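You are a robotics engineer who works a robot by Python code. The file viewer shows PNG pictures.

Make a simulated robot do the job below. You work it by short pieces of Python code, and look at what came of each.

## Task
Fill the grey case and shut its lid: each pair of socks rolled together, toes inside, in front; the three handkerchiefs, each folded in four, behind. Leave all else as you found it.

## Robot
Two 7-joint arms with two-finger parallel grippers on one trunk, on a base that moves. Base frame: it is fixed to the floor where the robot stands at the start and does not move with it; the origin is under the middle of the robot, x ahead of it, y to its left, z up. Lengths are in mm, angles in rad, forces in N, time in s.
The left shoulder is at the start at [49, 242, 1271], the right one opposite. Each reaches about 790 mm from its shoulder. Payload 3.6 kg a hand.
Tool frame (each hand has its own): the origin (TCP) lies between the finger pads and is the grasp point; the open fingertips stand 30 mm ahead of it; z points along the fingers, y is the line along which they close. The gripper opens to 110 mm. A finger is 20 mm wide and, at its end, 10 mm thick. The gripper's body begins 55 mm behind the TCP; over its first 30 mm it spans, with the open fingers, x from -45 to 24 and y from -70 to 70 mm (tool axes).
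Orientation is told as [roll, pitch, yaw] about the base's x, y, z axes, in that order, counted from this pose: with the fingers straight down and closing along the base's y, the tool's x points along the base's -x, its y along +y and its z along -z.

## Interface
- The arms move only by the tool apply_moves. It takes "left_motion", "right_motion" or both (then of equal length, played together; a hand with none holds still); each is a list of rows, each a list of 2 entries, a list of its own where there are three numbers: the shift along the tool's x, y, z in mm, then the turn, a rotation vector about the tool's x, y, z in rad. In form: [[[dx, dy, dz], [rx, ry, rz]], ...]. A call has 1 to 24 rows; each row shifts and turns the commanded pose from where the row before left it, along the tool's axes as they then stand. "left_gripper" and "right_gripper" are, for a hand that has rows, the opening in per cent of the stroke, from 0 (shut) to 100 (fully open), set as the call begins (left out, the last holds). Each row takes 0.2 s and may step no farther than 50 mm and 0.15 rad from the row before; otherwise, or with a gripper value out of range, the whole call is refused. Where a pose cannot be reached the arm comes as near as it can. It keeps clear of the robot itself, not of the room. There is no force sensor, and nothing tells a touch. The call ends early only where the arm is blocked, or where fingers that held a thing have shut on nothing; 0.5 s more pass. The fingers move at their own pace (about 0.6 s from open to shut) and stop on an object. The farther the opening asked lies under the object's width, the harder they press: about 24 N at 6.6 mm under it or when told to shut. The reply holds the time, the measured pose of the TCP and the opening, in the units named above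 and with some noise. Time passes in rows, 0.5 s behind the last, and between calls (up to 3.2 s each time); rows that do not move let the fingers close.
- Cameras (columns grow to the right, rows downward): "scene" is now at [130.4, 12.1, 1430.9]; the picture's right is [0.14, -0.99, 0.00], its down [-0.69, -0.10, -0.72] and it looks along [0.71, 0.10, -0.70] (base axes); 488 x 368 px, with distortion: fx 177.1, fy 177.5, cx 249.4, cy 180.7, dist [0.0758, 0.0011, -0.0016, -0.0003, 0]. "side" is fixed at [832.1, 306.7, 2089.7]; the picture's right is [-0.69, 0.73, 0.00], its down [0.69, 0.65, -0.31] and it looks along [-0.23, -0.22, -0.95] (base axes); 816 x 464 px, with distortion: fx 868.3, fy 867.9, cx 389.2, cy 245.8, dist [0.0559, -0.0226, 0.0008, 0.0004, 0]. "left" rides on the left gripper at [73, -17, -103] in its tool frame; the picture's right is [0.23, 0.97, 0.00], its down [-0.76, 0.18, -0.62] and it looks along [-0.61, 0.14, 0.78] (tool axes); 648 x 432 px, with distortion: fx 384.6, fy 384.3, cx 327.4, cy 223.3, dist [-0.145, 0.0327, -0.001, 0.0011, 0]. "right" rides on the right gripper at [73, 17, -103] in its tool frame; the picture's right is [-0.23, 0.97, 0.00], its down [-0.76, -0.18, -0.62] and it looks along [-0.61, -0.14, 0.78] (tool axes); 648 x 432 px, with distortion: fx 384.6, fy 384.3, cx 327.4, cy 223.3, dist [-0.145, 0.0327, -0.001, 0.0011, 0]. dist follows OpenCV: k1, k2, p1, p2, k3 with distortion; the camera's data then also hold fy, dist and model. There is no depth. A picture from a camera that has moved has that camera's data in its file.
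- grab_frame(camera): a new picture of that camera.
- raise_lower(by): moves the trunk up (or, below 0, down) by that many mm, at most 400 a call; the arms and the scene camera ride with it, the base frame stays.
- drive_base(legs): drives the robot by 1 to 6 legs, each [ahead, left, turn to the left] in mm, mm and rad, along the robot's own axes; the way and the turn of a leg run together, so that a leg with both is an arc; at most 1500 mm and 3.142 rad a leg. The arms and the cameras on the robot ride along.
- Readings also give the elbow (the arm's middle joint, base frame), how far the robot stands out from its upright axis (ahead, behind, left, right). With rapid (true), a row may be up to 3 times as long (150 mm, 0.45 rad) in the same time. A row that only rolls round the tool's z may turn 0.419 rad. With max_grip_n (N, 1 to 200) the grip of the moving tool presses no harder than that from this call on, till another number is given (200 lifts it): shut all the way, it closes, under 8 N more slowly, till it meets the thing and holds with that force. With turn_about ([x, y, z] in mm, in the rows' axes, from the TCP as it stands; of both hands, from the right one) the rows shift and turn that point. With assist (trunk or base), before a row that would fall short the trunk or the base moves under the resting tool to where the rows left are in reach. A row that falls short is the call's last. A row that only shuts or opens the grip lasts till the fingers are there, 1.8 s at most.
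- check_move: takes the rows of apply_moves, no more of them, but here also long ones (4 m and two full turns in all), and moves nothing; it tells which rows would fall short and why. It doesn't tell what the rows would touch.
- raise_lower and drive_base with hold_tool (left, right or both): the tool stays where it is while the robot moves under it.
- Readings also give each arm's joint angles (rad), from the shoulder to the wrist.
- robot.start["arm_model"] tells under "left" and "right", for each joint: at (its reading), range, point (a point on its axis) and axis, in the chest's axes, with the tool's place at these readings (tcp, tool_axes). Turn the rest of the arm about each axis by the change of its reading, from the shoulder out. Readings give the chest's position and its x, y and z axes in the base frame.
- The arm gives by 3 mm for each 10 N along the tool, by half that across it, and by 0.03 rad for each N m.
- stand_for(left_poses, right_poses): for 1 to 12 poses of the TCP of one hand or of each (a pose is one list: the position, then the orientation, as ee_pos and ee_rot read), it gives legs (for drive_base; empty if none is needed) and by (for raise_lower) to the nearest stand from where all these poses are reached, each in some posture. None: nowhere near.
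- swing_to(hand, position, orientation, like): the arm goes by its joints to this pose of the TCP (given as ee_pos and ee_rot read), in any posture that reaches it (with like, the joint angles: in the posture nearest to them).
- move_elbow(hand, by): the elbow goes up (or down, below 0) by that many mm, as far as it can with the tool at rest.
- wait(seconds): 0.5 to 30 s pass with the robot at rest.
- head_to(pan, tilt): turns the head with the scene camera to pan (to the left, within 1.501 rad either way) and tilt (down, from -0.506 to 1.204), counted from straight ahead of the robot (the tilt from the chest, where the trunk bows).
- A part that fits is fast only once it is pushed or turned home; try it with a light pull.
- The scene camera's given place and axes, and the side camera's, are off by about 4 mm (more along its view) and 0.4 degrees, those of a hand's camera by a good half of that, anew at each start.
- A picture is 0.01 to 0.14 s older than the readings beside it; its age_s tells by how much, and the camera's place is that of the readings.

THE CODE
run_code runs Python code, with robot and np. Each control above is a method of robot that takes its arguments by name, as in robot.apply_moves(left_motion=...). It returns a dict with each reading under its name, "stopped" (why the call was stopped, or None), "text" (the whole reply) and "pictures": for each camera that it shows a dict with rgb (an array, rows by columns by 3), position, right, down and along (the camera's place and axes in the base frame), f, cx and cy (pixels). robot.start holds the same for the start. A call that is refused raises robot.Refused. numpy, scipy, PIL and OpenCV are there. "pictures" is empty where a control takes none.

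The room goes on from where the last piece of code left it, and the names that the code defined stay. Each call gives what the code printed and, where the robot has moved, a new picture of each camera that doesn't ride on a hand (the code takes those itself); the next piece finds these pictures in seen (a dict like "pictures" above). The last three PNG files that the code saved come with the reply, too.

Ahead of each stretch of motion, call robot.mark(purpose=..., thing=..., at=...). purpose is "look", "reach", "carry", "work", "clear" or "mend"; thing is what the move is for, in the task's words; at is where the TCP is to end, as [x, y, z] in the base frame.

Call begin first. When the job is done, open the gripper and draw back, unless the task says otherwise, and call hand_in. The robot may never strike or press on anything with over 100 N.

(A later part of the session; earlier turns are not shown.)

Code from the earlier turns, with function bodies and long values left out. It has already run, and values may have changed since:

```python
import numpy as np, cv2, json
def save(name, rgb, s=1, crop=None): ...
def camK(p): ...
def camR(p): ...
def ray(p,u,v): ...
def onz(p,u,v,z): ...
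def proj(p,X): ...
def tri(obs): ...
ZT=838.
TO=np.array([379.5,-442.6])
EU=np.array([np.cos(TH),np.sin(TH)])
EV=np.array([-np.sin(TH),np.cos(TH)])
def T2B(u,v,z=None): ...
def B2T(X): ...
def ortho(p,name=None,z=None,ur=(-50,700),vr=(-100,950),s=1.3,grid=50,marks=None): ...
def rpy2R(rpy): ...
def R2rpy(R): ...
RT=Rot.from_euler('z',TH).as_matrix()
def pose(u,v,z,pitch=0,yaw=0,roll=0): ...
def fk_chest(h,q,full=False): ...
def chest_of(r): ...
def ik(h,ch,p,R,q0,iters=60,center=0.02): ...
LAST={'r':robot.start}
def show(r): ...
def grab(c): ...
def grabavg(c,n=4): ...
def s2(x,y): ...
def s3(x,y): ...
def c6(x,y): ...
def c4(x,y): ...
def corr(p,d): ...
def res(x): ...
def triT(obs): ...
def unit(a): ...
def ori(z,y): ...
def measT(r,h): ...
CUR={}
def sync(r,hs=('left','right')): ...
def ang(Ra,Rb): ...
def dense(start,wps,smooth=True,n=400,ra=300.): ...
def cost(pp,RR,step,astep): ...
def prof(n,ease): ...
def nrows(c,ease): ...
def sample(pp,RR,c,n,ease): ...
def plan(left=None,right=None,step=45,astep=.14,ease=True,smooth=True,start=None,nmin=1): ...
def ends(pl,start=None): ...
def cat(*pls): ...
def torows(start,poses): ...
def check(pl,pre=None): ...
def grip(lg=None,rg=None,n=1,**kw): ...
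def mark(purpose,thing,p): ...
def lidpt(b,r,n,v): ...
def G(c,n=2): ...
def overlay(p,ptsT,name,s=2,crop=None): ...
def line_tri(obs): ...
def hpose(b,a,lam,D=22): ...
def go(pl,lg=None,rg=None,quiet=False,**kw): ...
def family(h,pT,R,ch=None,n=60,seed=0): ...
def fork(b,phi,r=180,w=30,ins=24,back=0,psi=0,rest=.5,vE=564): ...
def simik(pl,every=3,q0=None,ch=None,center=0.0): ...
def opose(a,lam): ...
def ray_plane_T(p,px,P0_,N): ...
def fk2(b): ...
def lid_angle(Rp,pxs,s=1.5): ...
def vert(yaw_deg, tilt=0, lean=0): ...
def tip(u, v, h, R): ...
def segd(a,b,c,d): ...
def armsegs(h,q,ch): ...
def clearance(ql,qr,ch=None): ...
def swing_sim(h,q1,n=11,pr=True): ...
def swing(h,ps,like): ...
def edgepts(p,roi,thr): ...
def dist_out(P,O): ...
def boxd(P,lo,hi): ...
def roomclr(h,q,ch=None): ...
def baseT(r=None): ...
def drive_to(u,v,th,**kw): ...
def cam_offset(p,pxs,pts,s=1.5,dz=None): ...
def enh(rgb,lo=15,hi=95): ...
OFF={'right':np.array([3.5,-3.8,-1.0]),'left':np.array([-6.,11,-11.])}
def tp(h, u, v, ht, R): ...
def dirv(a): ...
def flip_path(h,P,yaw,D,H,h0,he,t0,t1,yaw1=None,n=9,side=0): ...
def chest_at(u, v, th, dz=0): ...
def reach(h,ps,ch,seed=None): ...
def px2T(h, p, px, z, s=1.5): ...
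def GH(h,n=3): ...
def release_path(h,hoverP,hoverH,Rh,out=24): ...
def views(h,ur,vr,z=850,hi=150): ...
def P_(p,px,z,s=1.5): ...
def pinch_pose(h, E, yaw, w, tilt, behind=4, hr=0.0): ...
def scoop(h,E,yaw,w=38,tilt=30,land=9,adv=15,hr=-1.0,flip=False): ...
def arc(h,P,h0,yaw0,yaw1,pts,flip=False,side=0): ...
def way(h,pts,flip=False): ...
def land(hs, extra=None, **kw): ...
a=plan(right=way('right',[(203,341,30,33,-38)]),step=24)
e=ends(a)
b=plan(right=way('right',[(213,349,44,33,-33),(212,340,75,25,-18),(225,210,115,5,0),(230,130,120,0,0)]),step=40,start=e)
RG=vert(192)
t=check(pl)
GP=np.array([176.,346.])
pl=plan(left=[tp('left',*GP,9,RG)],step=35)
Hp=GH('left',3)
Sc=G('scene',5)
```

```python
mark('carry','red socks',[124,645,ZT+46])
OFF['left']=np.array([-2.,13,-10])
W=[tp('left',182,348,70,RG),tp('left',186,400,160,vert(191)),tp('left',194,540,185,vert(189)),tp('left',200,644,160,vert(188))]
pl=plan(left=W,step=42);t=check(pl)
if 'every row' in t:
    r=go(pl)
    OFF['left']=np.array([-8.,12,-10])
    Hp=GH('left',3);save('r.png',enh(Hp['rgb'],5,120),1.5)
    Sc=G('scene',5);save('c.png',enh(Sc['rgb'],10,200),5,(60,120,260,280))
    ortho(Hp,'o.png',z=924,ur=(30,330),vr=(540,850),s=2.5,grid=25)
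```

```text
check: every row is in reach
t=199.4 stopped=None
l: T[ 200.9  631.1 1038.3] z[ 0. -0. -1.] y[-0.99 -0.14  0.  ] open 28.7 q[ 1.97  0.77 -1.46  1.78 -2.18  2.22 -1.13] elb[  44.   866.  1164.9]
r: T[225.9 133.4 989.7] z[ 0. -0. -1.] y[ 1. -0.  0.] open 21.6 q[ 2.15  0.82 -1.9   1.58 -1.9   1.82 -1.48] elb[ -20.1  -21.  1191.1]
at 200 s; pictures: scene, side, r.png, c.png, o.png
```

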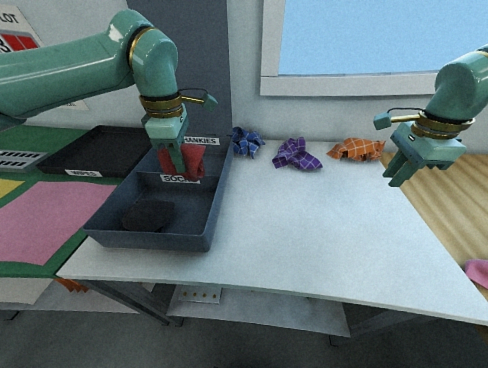

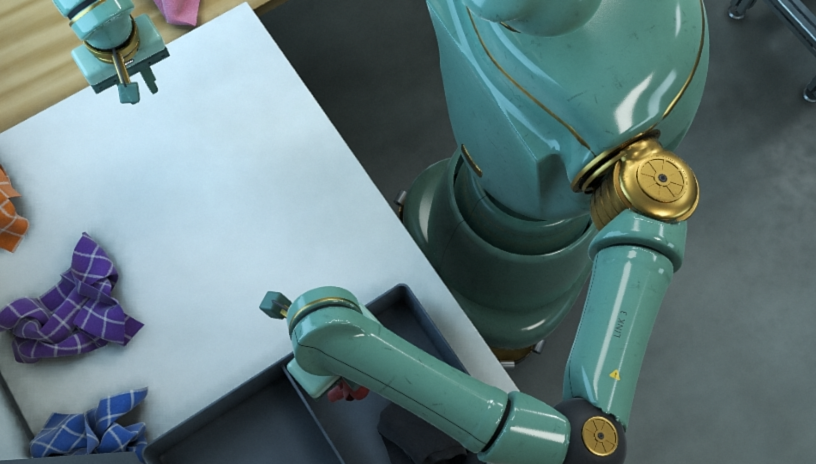

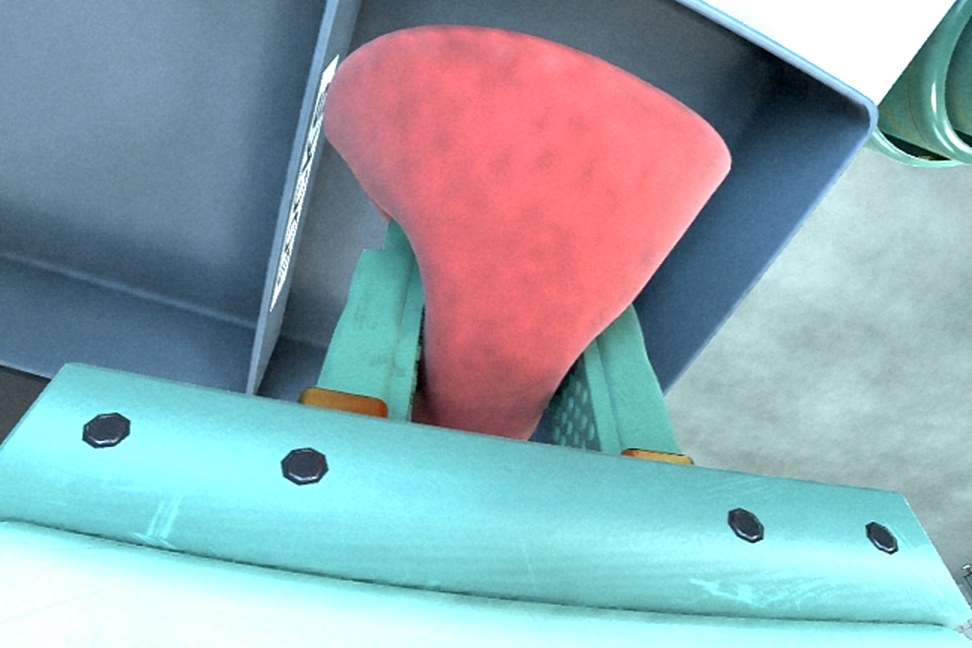

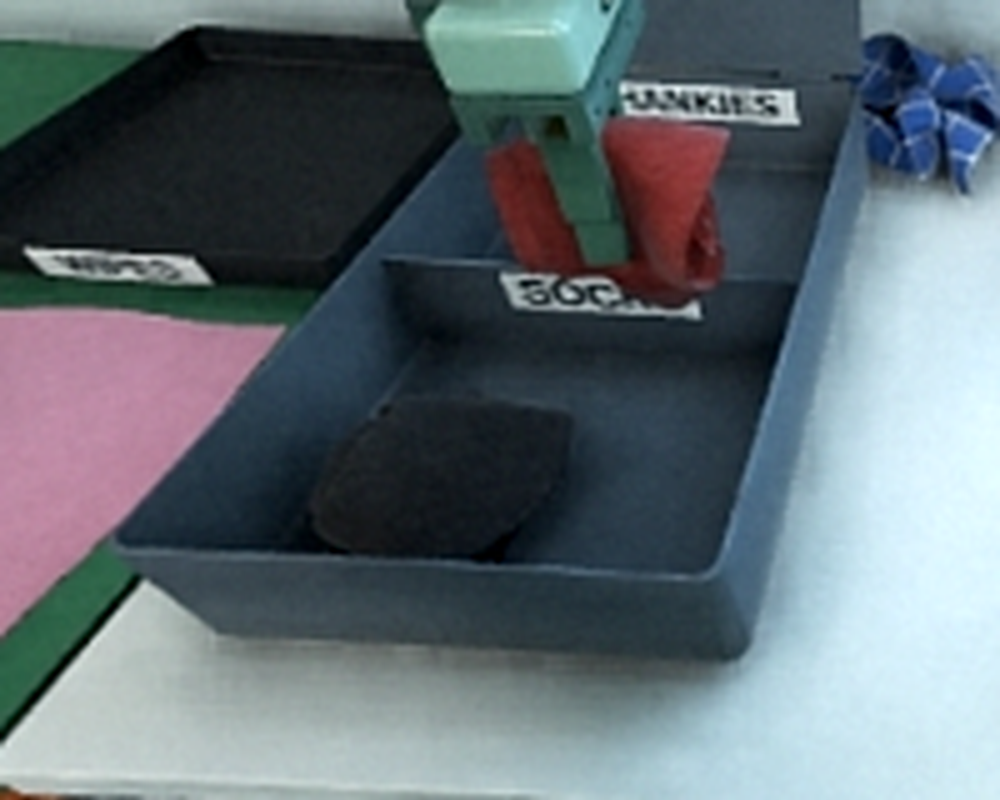

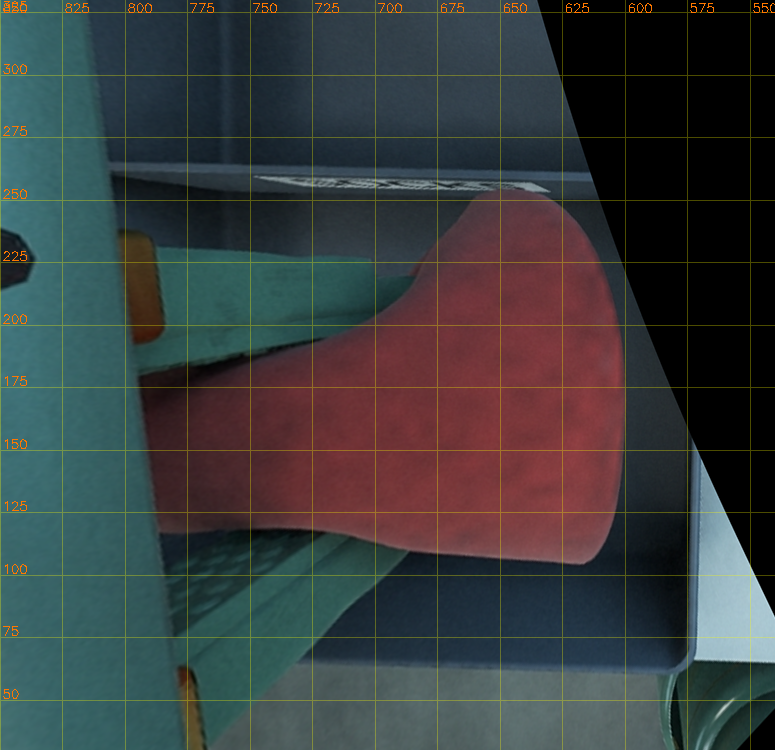

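```python
Ss=G('side',6);save('s.png',enh(Ss['rgb'],10,130),7,(270,330,400,440))
Sc=G('scene',8);save('c.png',enh(Sc['rgb'],10,140),12,(140,125,220,200))
b=GH('right',3);save('r.png',b['rgb'],1.5)
```

```text
at 200 s; pictures: s.png, c.png, r.png
```

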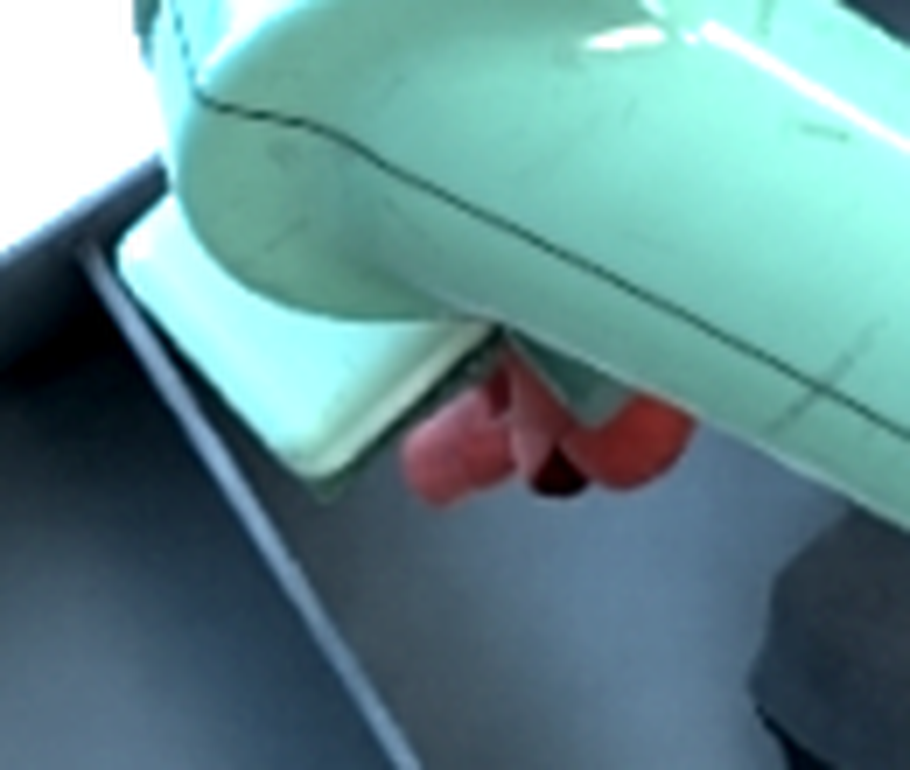

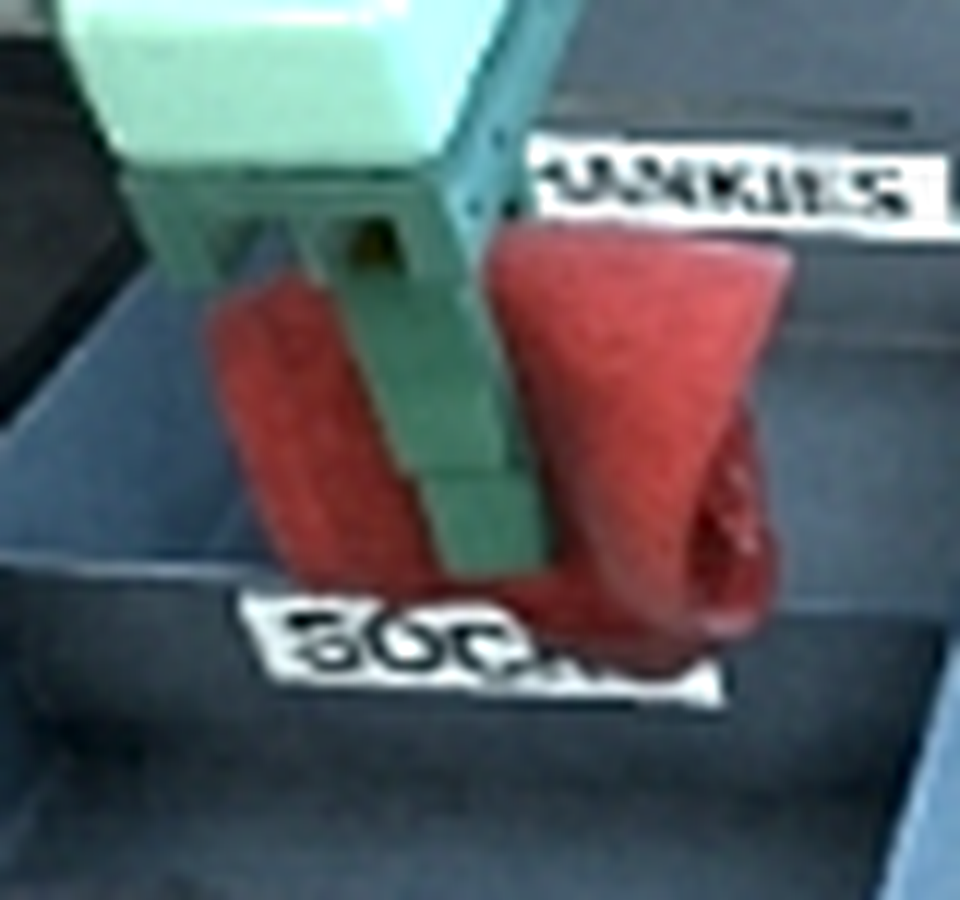

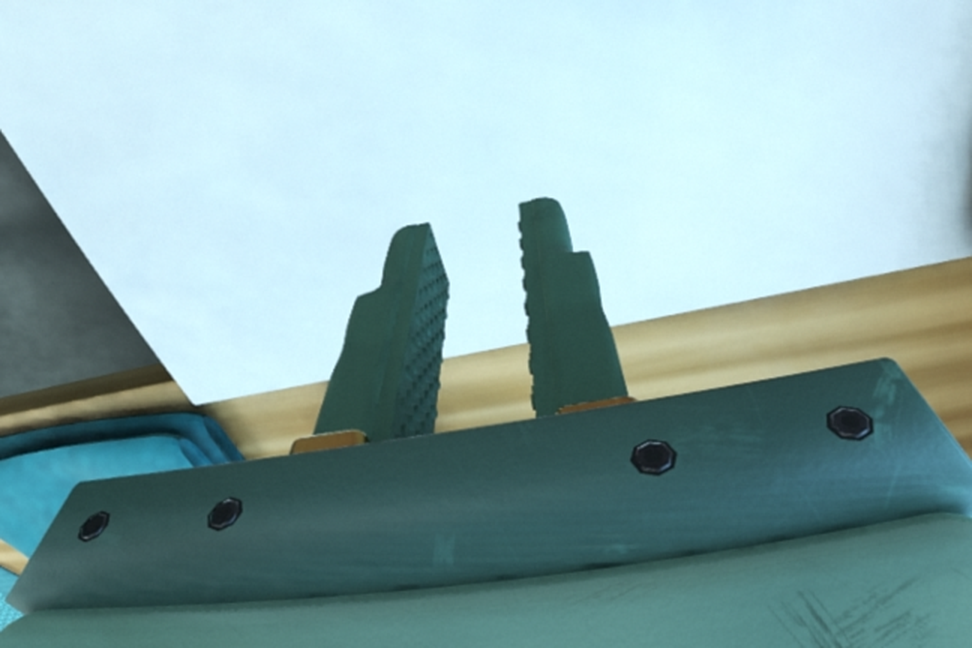

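```python
OFF['left']=np.array([-10.,9,-10])
A=way('left',[(188,645,110,8,0),(174,645,62,8,-6),(140,644,35,8,-20),(110,643,25,8,-33)],flip=True)
pl=plan(left=A,step=32);t=check(pl)
if 'every row' in t:
    r=go(pl)
    Hp=GH('left',3);save('r.png',enh(Hp['rgb'],5,140),1.5)
    Ss=G('side',6);save('s.png',enh(Ss['rgb'],10,130),5,(270,270,480,464))
```

```text
check: every row is in reach
t=201.7 stopped=None
l: T[135.  636.1 898.2] z[-0.54 -0.08 -0.84] y[-0.83 -0.11  0.54] open 25.7 q[ 1.64  0.77 -1.55  1.67 -1.94  2.2  -1.23] elb[  45.7  867.7 1082.1]
r: T[225.9 133.4 989.7] z[ 0. -0. -1.] y[ 1. -0.  0.] open 21.6 q[ 2.15  0.82 -1.9   1.58 -1.9   1.82 -1.48] elb[ -20.5  -19.9 1191. ]
at 204 s; pictures: scene, side, r.png, s.png
```

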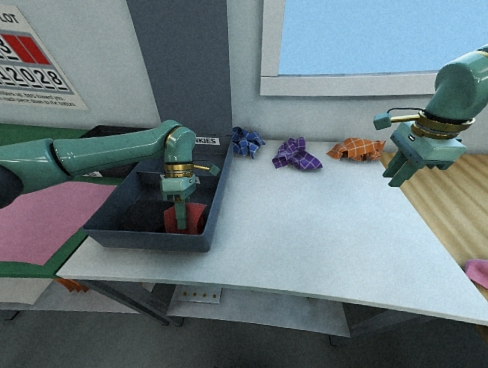

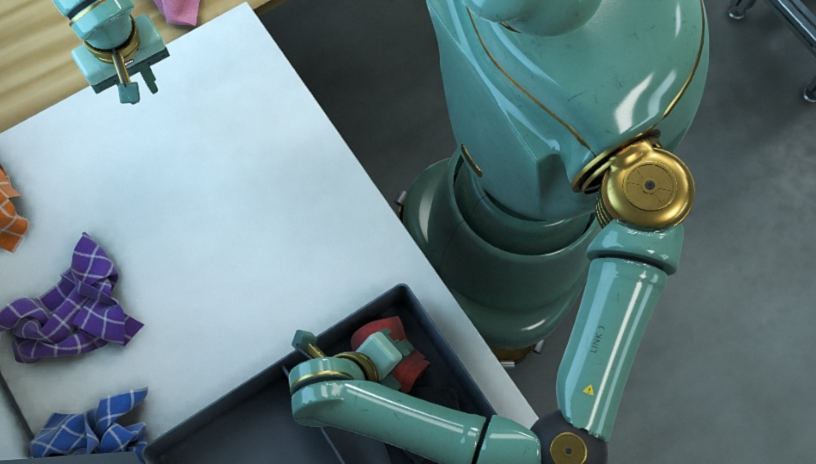

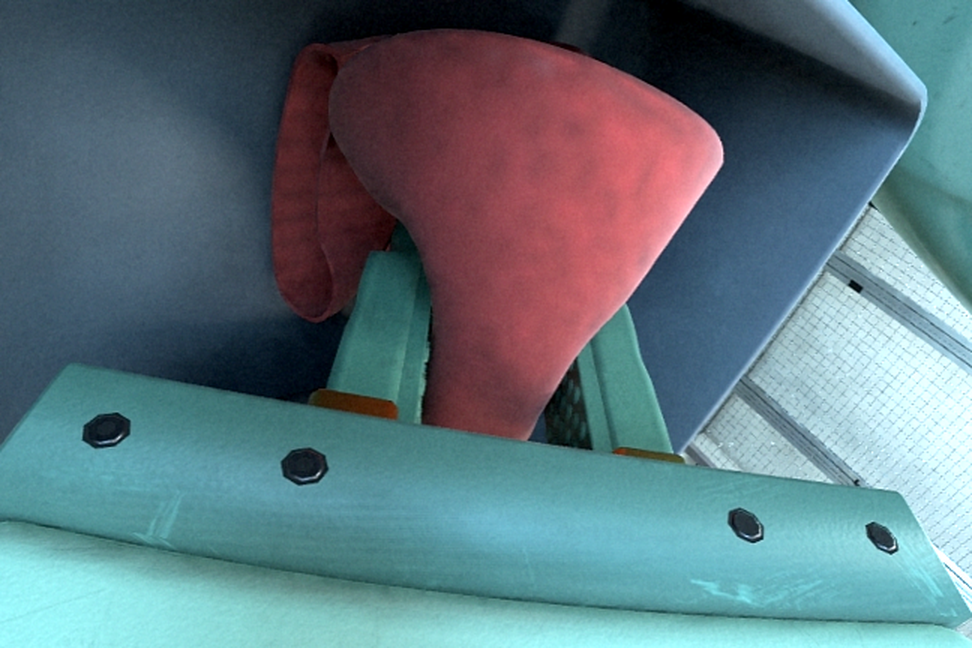

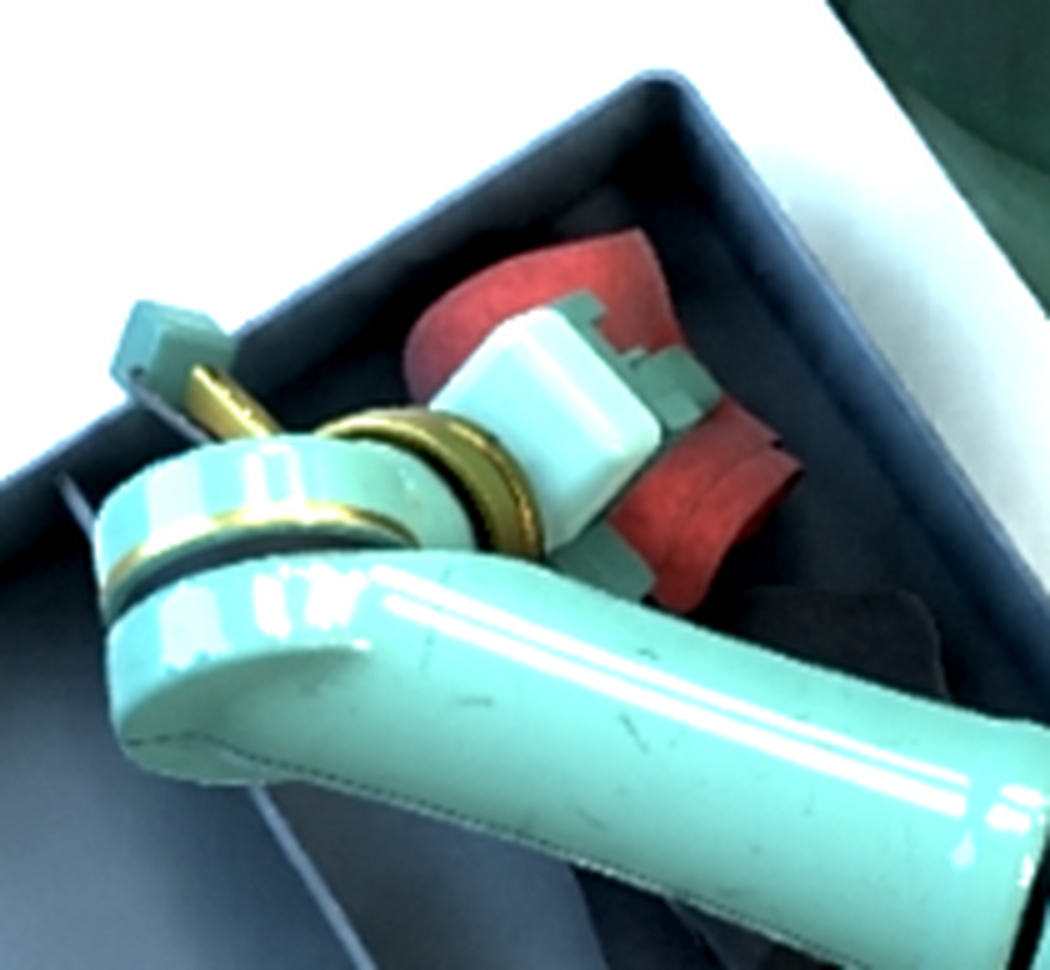

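```python
mark('clear','red socks',[150,560,ZT+200])
p,R=CUR['left']
grip(lg=48,n=1,max_grip_n=200,quiet=True)
A=[(p-30*R[:,2],R),(p-58*R[:,2],vert(188,28)),tp('left',150,632,135,vert(184,8)),tp('left',150,590,165,vert(180))]
pl=plan(left=A,step=38);t=check(pl)
if 'every row' in t:
    r=go(pl)
    Hp=GH('left',3);save('r.png',enh(Hp['rgb'],5,120),1.5)
    Ss=G('side',6);save('s.png',enh(Ss['rgb'],10,130),5,(270,270,480,464))
    Sc=G('scene',8);save('c.png',enh(Sc['rgb'],10,140),8,(90,160,230,260))
```

```text
check: every row is in reach
t=206.4 stopped=None
l: T[ 158.8  580.8 1043.2] z[ 0.  0. -1.] y[-1. -0. -0.] open 47.8 q[ 1.96  0.68 -1.41  1.91 -2.14  2.22 -1.05] elb[  57.8  843.7 1167.9]
r: T[225.9 133.6 989.6] z[ 0. -0. -1.] y[ 1. -0.  0.] open 21.6 q[ 2.14  0.82 -1.9   1.58 -1.9   1.82 -1.48] elb[ -20.5  -19.9 1191. ]
at 206 s; pictures: scene, side, r.png, s.png, c.png
```

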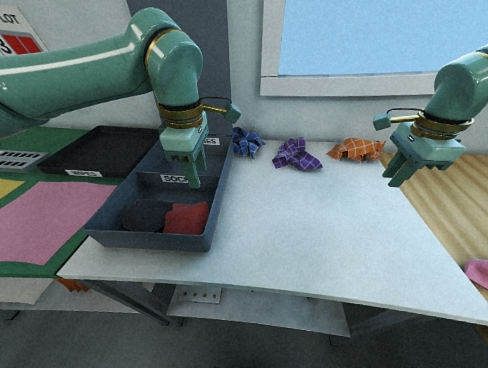

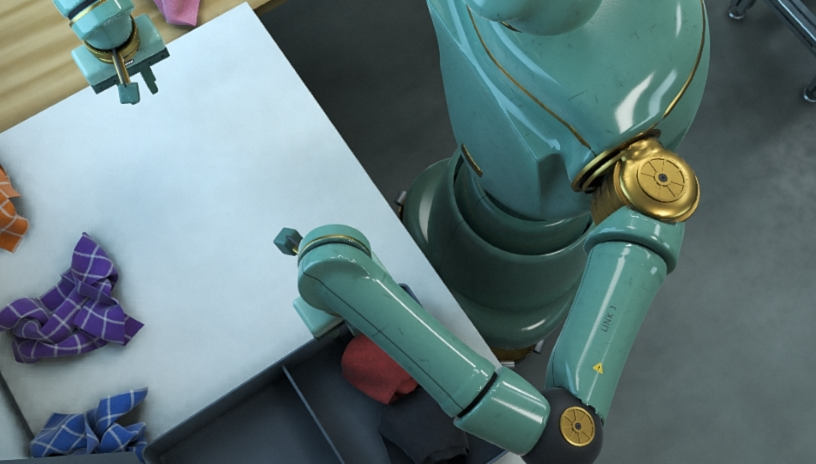

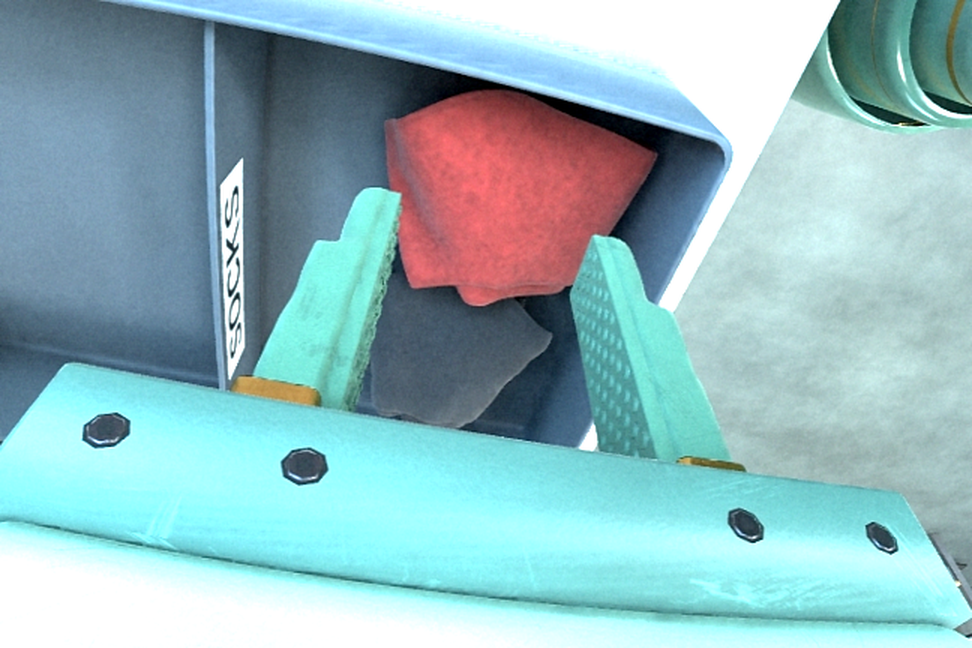

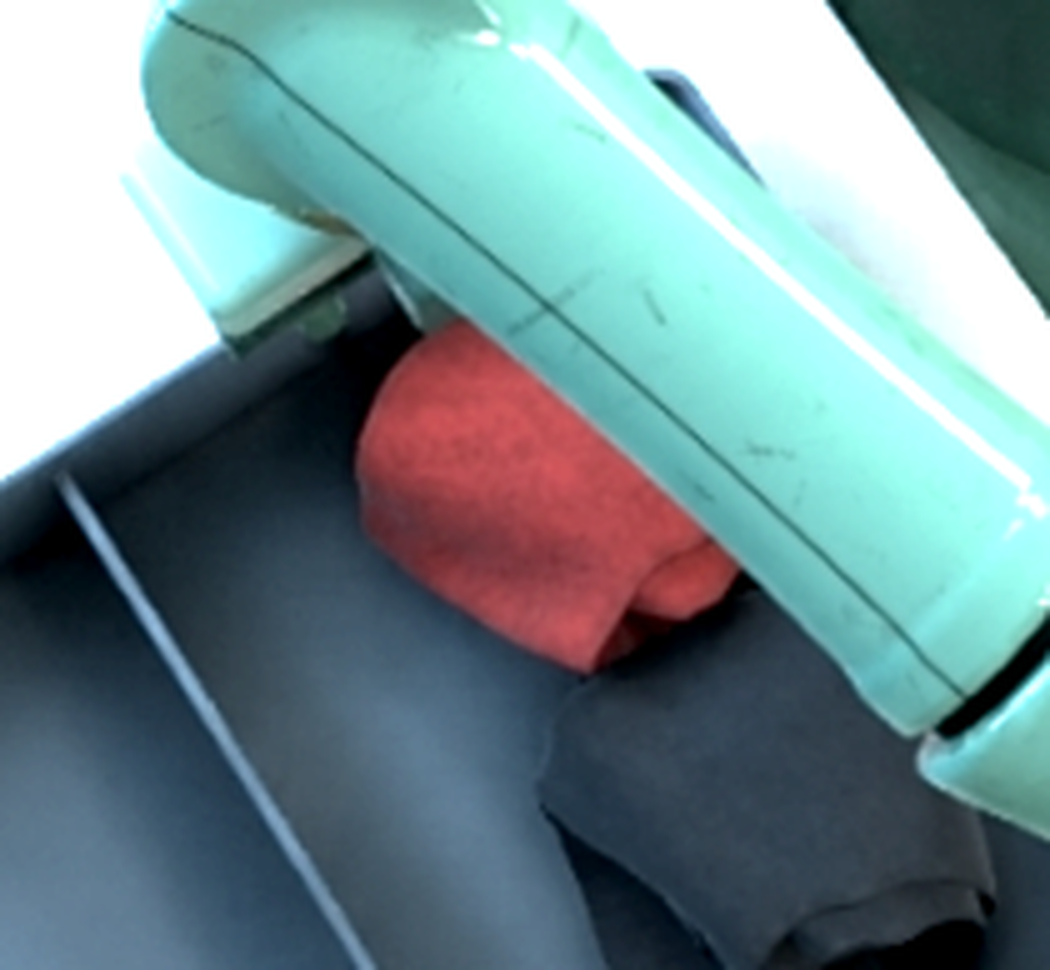

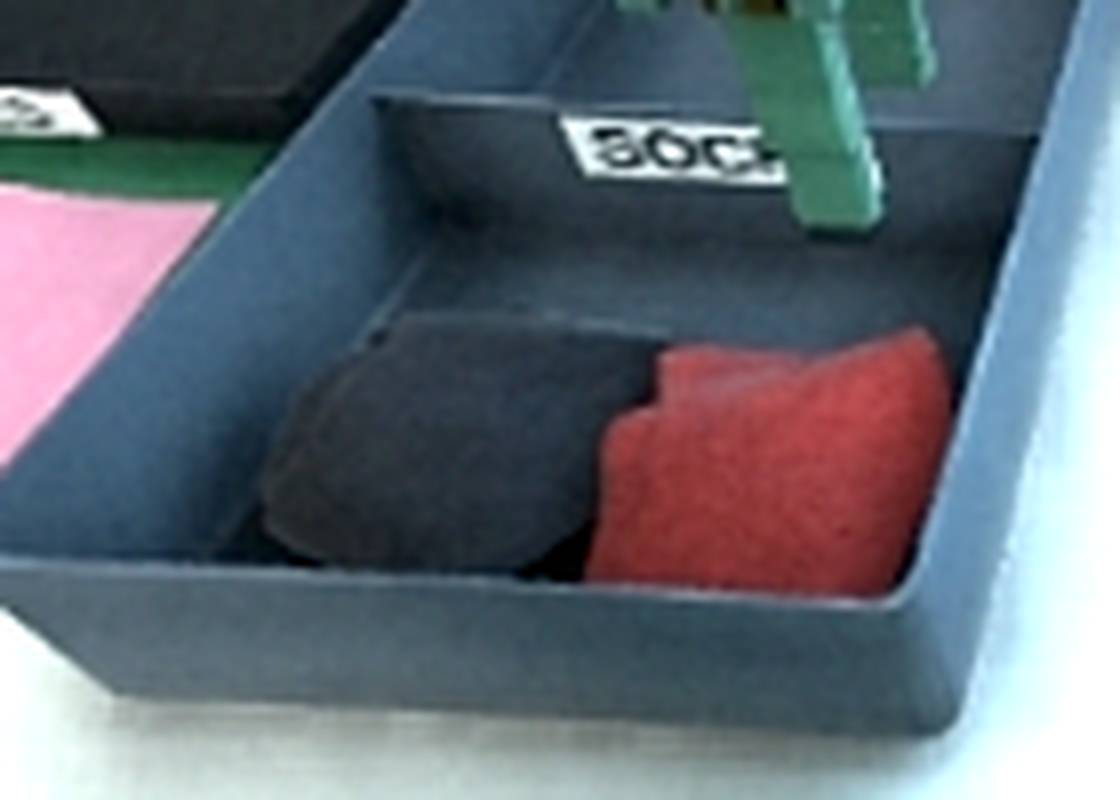

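```python
Ss=G('side',12);Se=dict(Ss);Se['rgb']=enh(Ss['rgb'],10,170)
ortho(Se,'o.png',z=850,ur=(370,620),vr=(190,440),s=5,grid=25)
ortho(Se,'o2.png',z=850,ur=(410,620),vr=(420,620),s=5,grid=25)
Sc=G('scene',12);save('c.png',enh(Sc['rgb'],10,200),9,(220,115,400,185))
```

```text
at 206 s; pictures: o.png, o2.png, c.png
```

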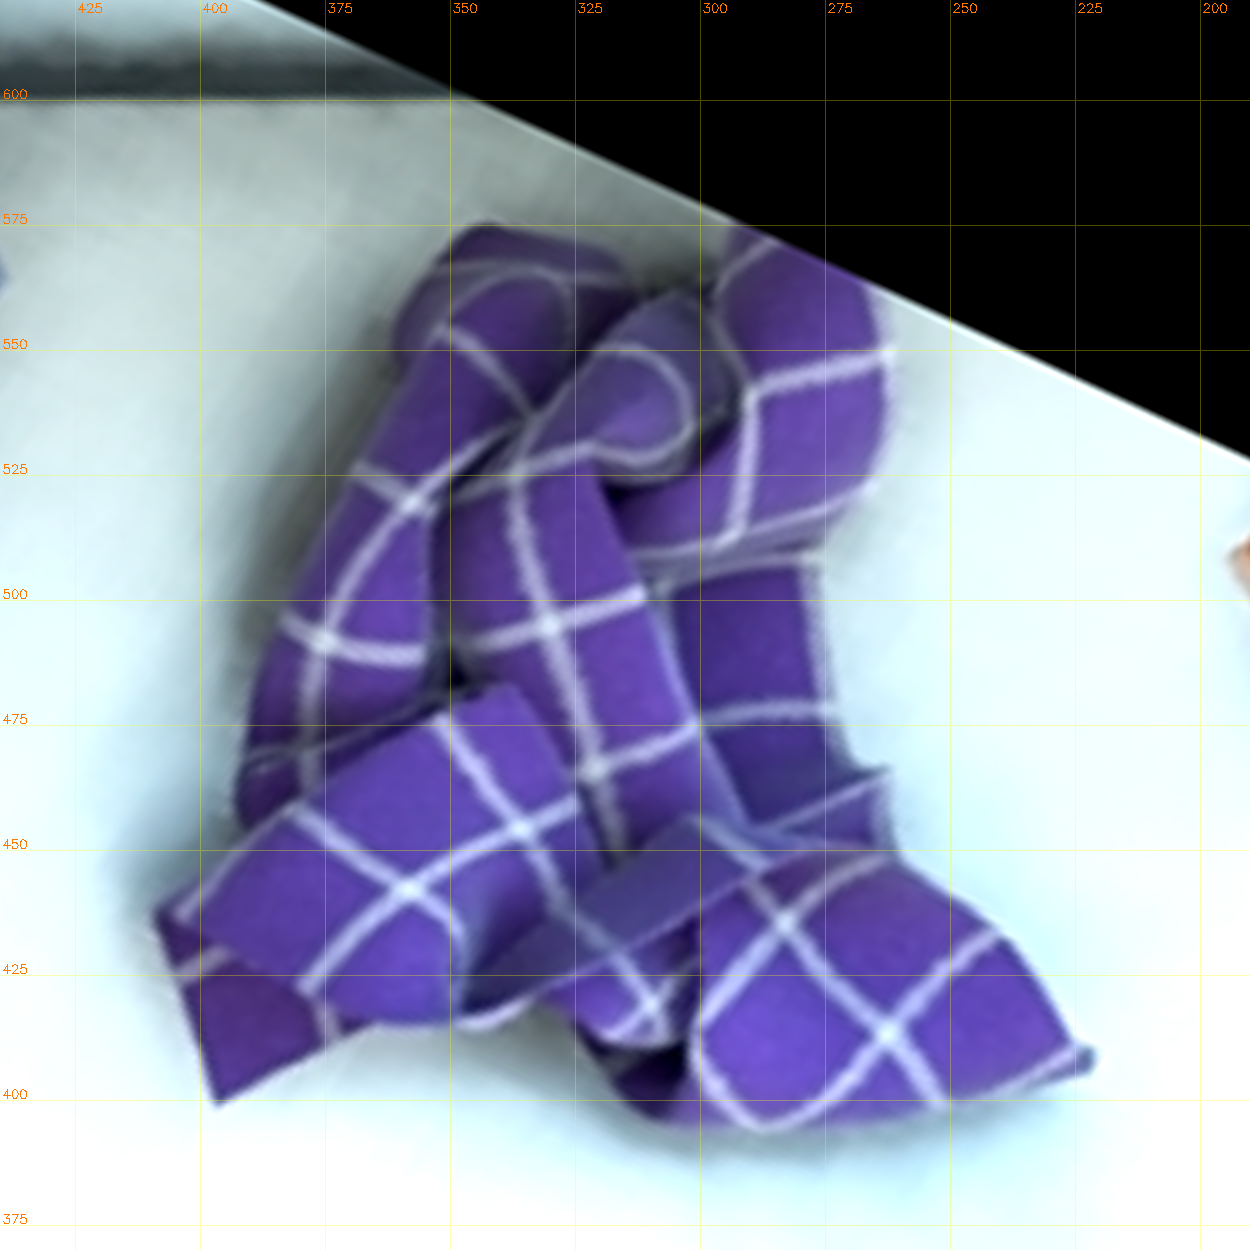

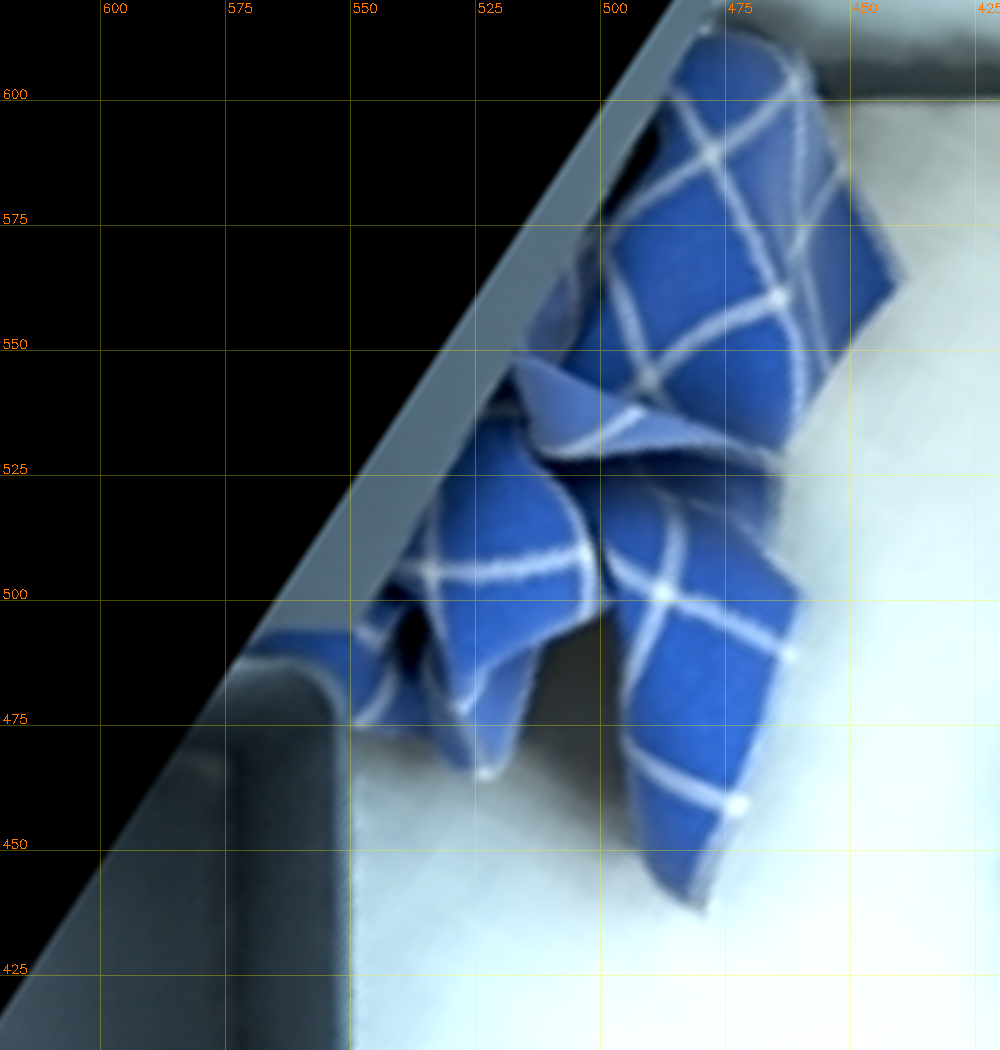

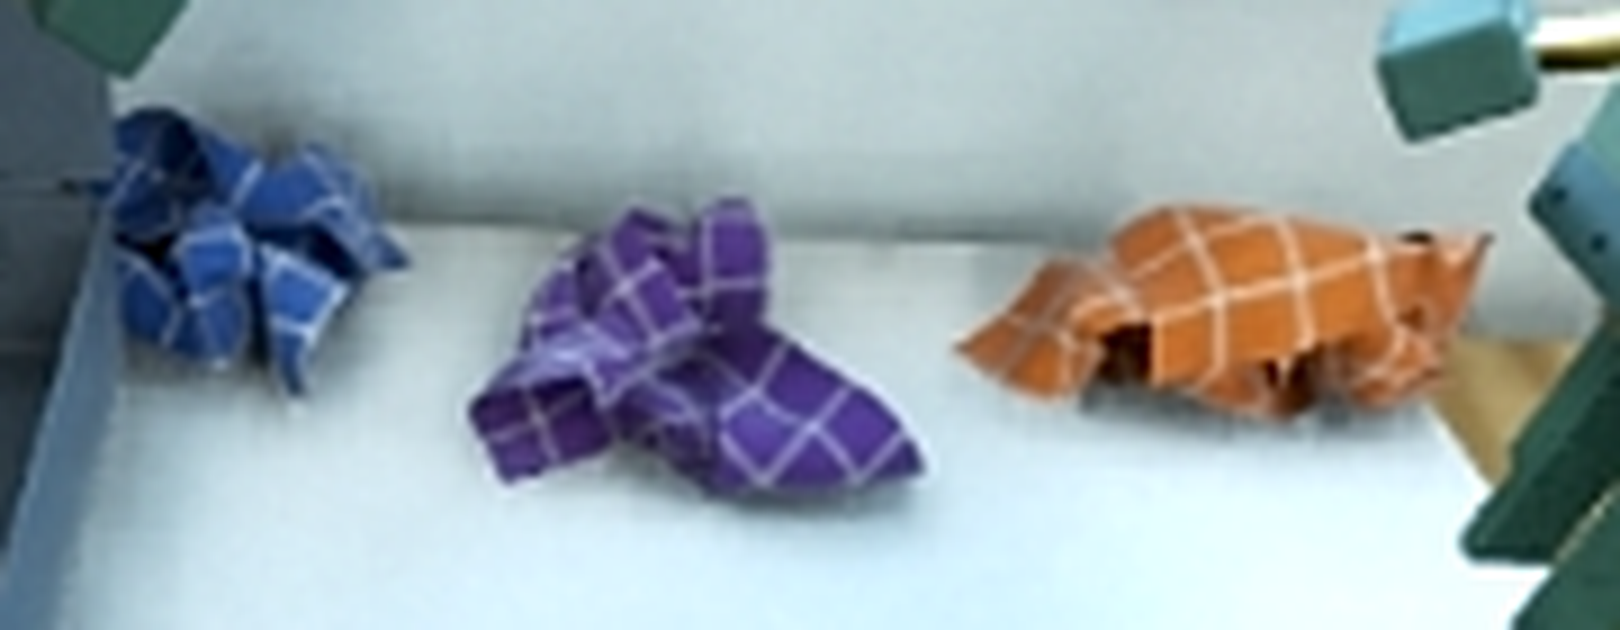

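```python
ch=chest_at(-248,310,-0.02)
for yaw,lean in [(68,25),(68,-25),(248,25),(248,-25)]:
    R=vert(yaw,0,lean);print(yaw,lean,R[:,2].round(2),'x',R[:,0].round(2),reach('left',tp('left',418,384,0,R),ch,seed=LAST['r']['left_joint angles']))
mark('reach','purple handkerchief',[410,386,ZT+27])
r=drive_to(-248,310,-0.02)
```

```text
68 25 [-0.39  0.16 -0.91] x [-0.84  0.34  0.42] l [440. 370. 875.] err 79.7 0.90 q[ 1.78 -0.22 -2.2   0.18 -1.56  2.16 -2.98] elb[ 149.  453. 1102.]
68 -25 [ 0.39 -0.16 -0.91] x [-0.84  0.34 -0.42] l [416. 380. 875.] err 0.0 0.00 q[ 1.83  0.33 -1.91  1.29 -2.01  1.08 -2.73] elb[ 157.  619. 1126.]
248 25 [ 0.39 -0.16 -0.91] x [ 0.84 -0.34  0.42] l [416. 380. 875.] err 0.0 0.00 q[ 1.61  0.36 -1.53  1.29 -2.35  1.35  0.25] elb[ 151.  627. 1070.]
248 -25 [-0.39  0.16 -0.91] x [ 0.84 -0.34 -0.42] l [440. 370. 875.] err 74.0 0.18 q[ 1.8  -0.12 -1.93  0.41 -1.87  2.1  -0.6 ] elb[ 157.  480. 1116.]
t=208.7 stopped=None
l: T[ 219.8  461.  1043.1] z[-0.  0. -1.] y[-1.   -0.03  0.  ] open 47.8 q[ 1.96  0.68 -1.41  1.91 -2.14  2.22 -1.05] elb[ 111.9  721.1 1168. ]
r: T[301.1  15.8 989.7] z[ 0.01 -0.   -1.  ] y[1.   0.03 0.  ] open 21.6 q[ 2.14  0.82 -1.9   1.58 -1.9   1.82 -1.48] elb[  60.2 -145.4 1190.9]
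base [-2.483e+02  3.124e+02 -2.300e-02]
at 209 s; pictures: scene, side
```

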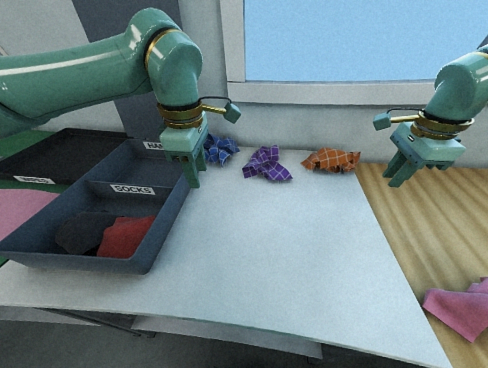

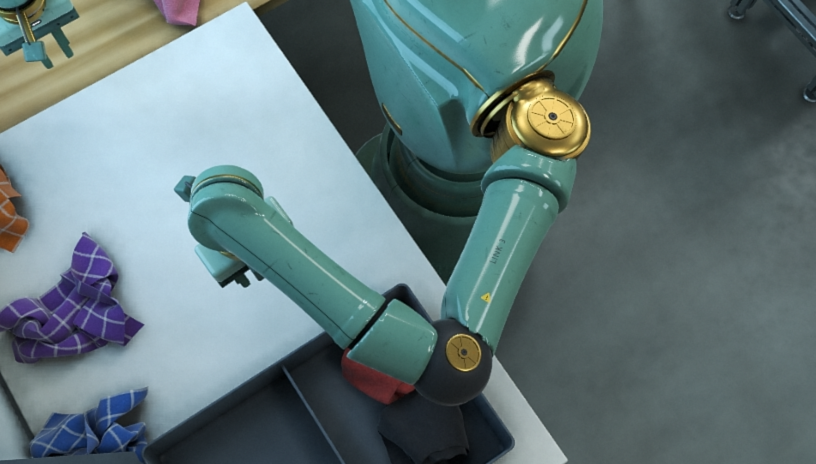

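```python
OFF['left']=np.array([-5.,12,-10])
C1=np.array([400.,392.]);dg=dirv(-22);RP=vert(248,0,22)
Pp=C1+20*dg
pl=plan(left=[tp('left',310,440,130,vert(215,0,10)),tp('left',*(Pp-26*dg),62,RP)],step=45);t=check(pl)
if 'every row' in t:
    r=go(pl,lg=32)
    Hp=GH('left',4);save('r.png',enh(Hp['rgb'],10,190),1.5)
    Ss=G('side',4)
```

```text
check: every row is in reach
t=211.2 stopped=None
l: T[389.2 386.9 937.7] z[ 0.35 -0.14 -0.93] y[-0.37 -0.93  0.  ] open 31.7 q[ 1.58  0.4  -1.26  1.44 -2.56  1.75  0.09] elb[ 149.   639.7 1065.1]
r: T[301.3  15.8 989.5] z[ 0.01 -0.   -1.  ] y[1.   0.03 0.  ] open 21.6 q[ 2.15  0.82 -1.9   1.58 -1.9   1.82 -1.48] elb[  60.2 -145.4 1190.9]
at 211 s; pictures: scene, side, r.png
```

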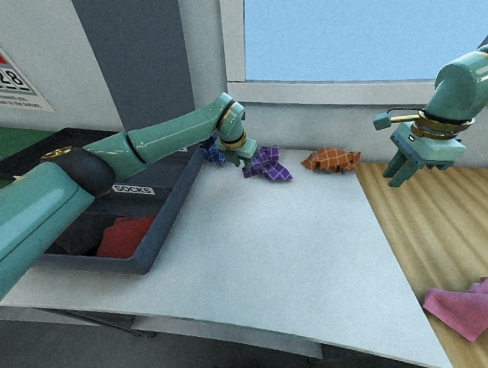

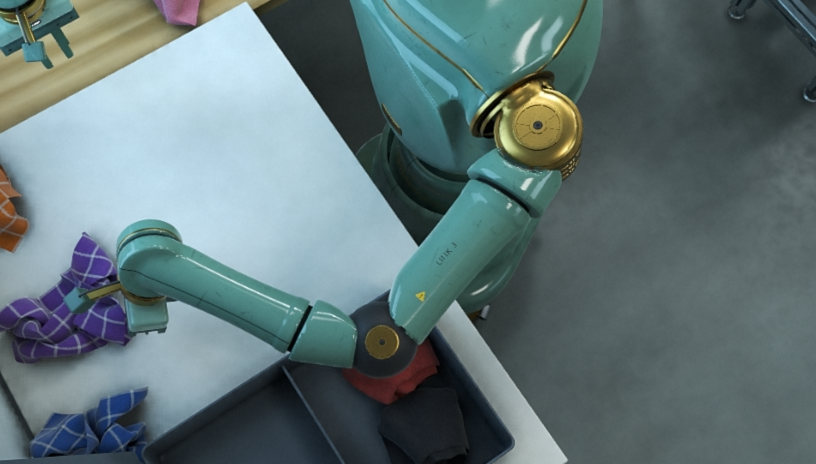

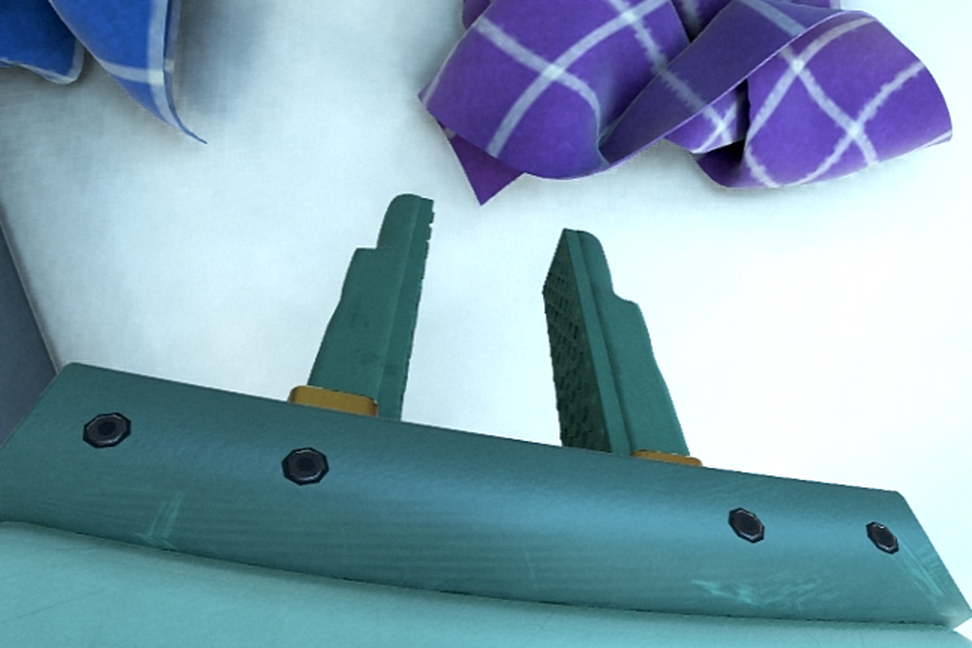

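```python
SC=np.r_[B2T(Ss['position'])]
def rayT(p,px,s=1.5):
    o,d=ray(p,px[0]/s-.5,px[1]/s-.5);dd=np.array(o[:2])-TO
    return np.array([dd@EU,dd@EV,o[2]]),RT.T@d
def rayO(uv,z):
    o=np.array(SC,float);return o,unit(np.array([uv[0],uv[1],z])-o)
def meet(*rs):
    A=np.zeros((3,3));b=np.zeros(3)
    for o,d in rs:
        d=unit(d);M=np.eye(3)-np.outer(d,d);A+=M;b+=M@o
    X=np.linalg.solve(A,b);e=[round(float(np.linalg.norm(np.cross(X-o,unit(d)))),1) for o,d in rs]
    return np.array([X[0],X[1],X[2]-ZT]).round(1),e
for nm,uv,px in [('corner',(399,396.5),(481,205)),('flap line end',(422,379),(490,153)),('flap x',(442,358.5),(552,72)),('flap tip',(436,405),(420,98)),('flap fold',(417,348),(605,165)),('cone x',(413,262.5),(855,131)),('blue',(438,479),(206,142))]:
    print(nm,meet(rayO(uv,850),rayT(Hp,px)))
```

```text
corner (array([4.000e+02, 3.921e+02, 2.000e-01]), [0.4, 0.4])
flap line end (array([417.8, 389.3,  40.6]), [0.5, 0.5])
flap x (array([438.3, 366.3,  32.7]), [0.7, 0.7])
flap tip (array([437. , 406.1,  14.9]), [1.4, 1.4])
flap fold (array([410.5, 361.9,  53.3]), [2.6, 2.6])
cone x (array([408.2, 280.6,  51.2]), [0.0, 0.0])
blue (array([438.4, 479. ,  11.9]), [0.3, 0.3])
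at 211 s; pictures: none, as the robot has not moved
```

```python
RP=vert(248,0,16);Pp=C1+29*dg
pl=plan(left=[tp('left',*(Pp-22*dg),26,RP),tp('left',*(Pp-4*dg),10,RP)],step=28)
pl['left']+=[tp('left',*Pp,4,RP),tp('left',*Pp,0,RP)]
t=check(pl)
if 'every row' in t:
    r=go(pl,lg=28)
    Hp=GH('left',4);save('r.png',enh(Hp['rgb'],10,190),1.5)
```

```text
check: every row is in reach
t=212.7 stopped=None
l: T[424.  372.3 883.3] z[ 0.26 -0.1  -0.96] y[-0.37 -0.93 -0.  ] open 27.8 q[ 1.55  0.21 -1.3   1.04 -2.5   1.67 -0.06] elb[ 158.4  581.  1054. ]
r: T[300.2  15.3 990. ] z[ 0.01 -0.   -1.  ] y[1.   0.03 0.  ] open 21.6 q[ 2.15  0.82 -1.9   1.58 -1.9   1.82 -1.48] elb[  60.2 -145.4 1190.9]
  dev left [-0.2  0.   6.5] 0.005
at 213 s; pictures: scene, side, r.png
```

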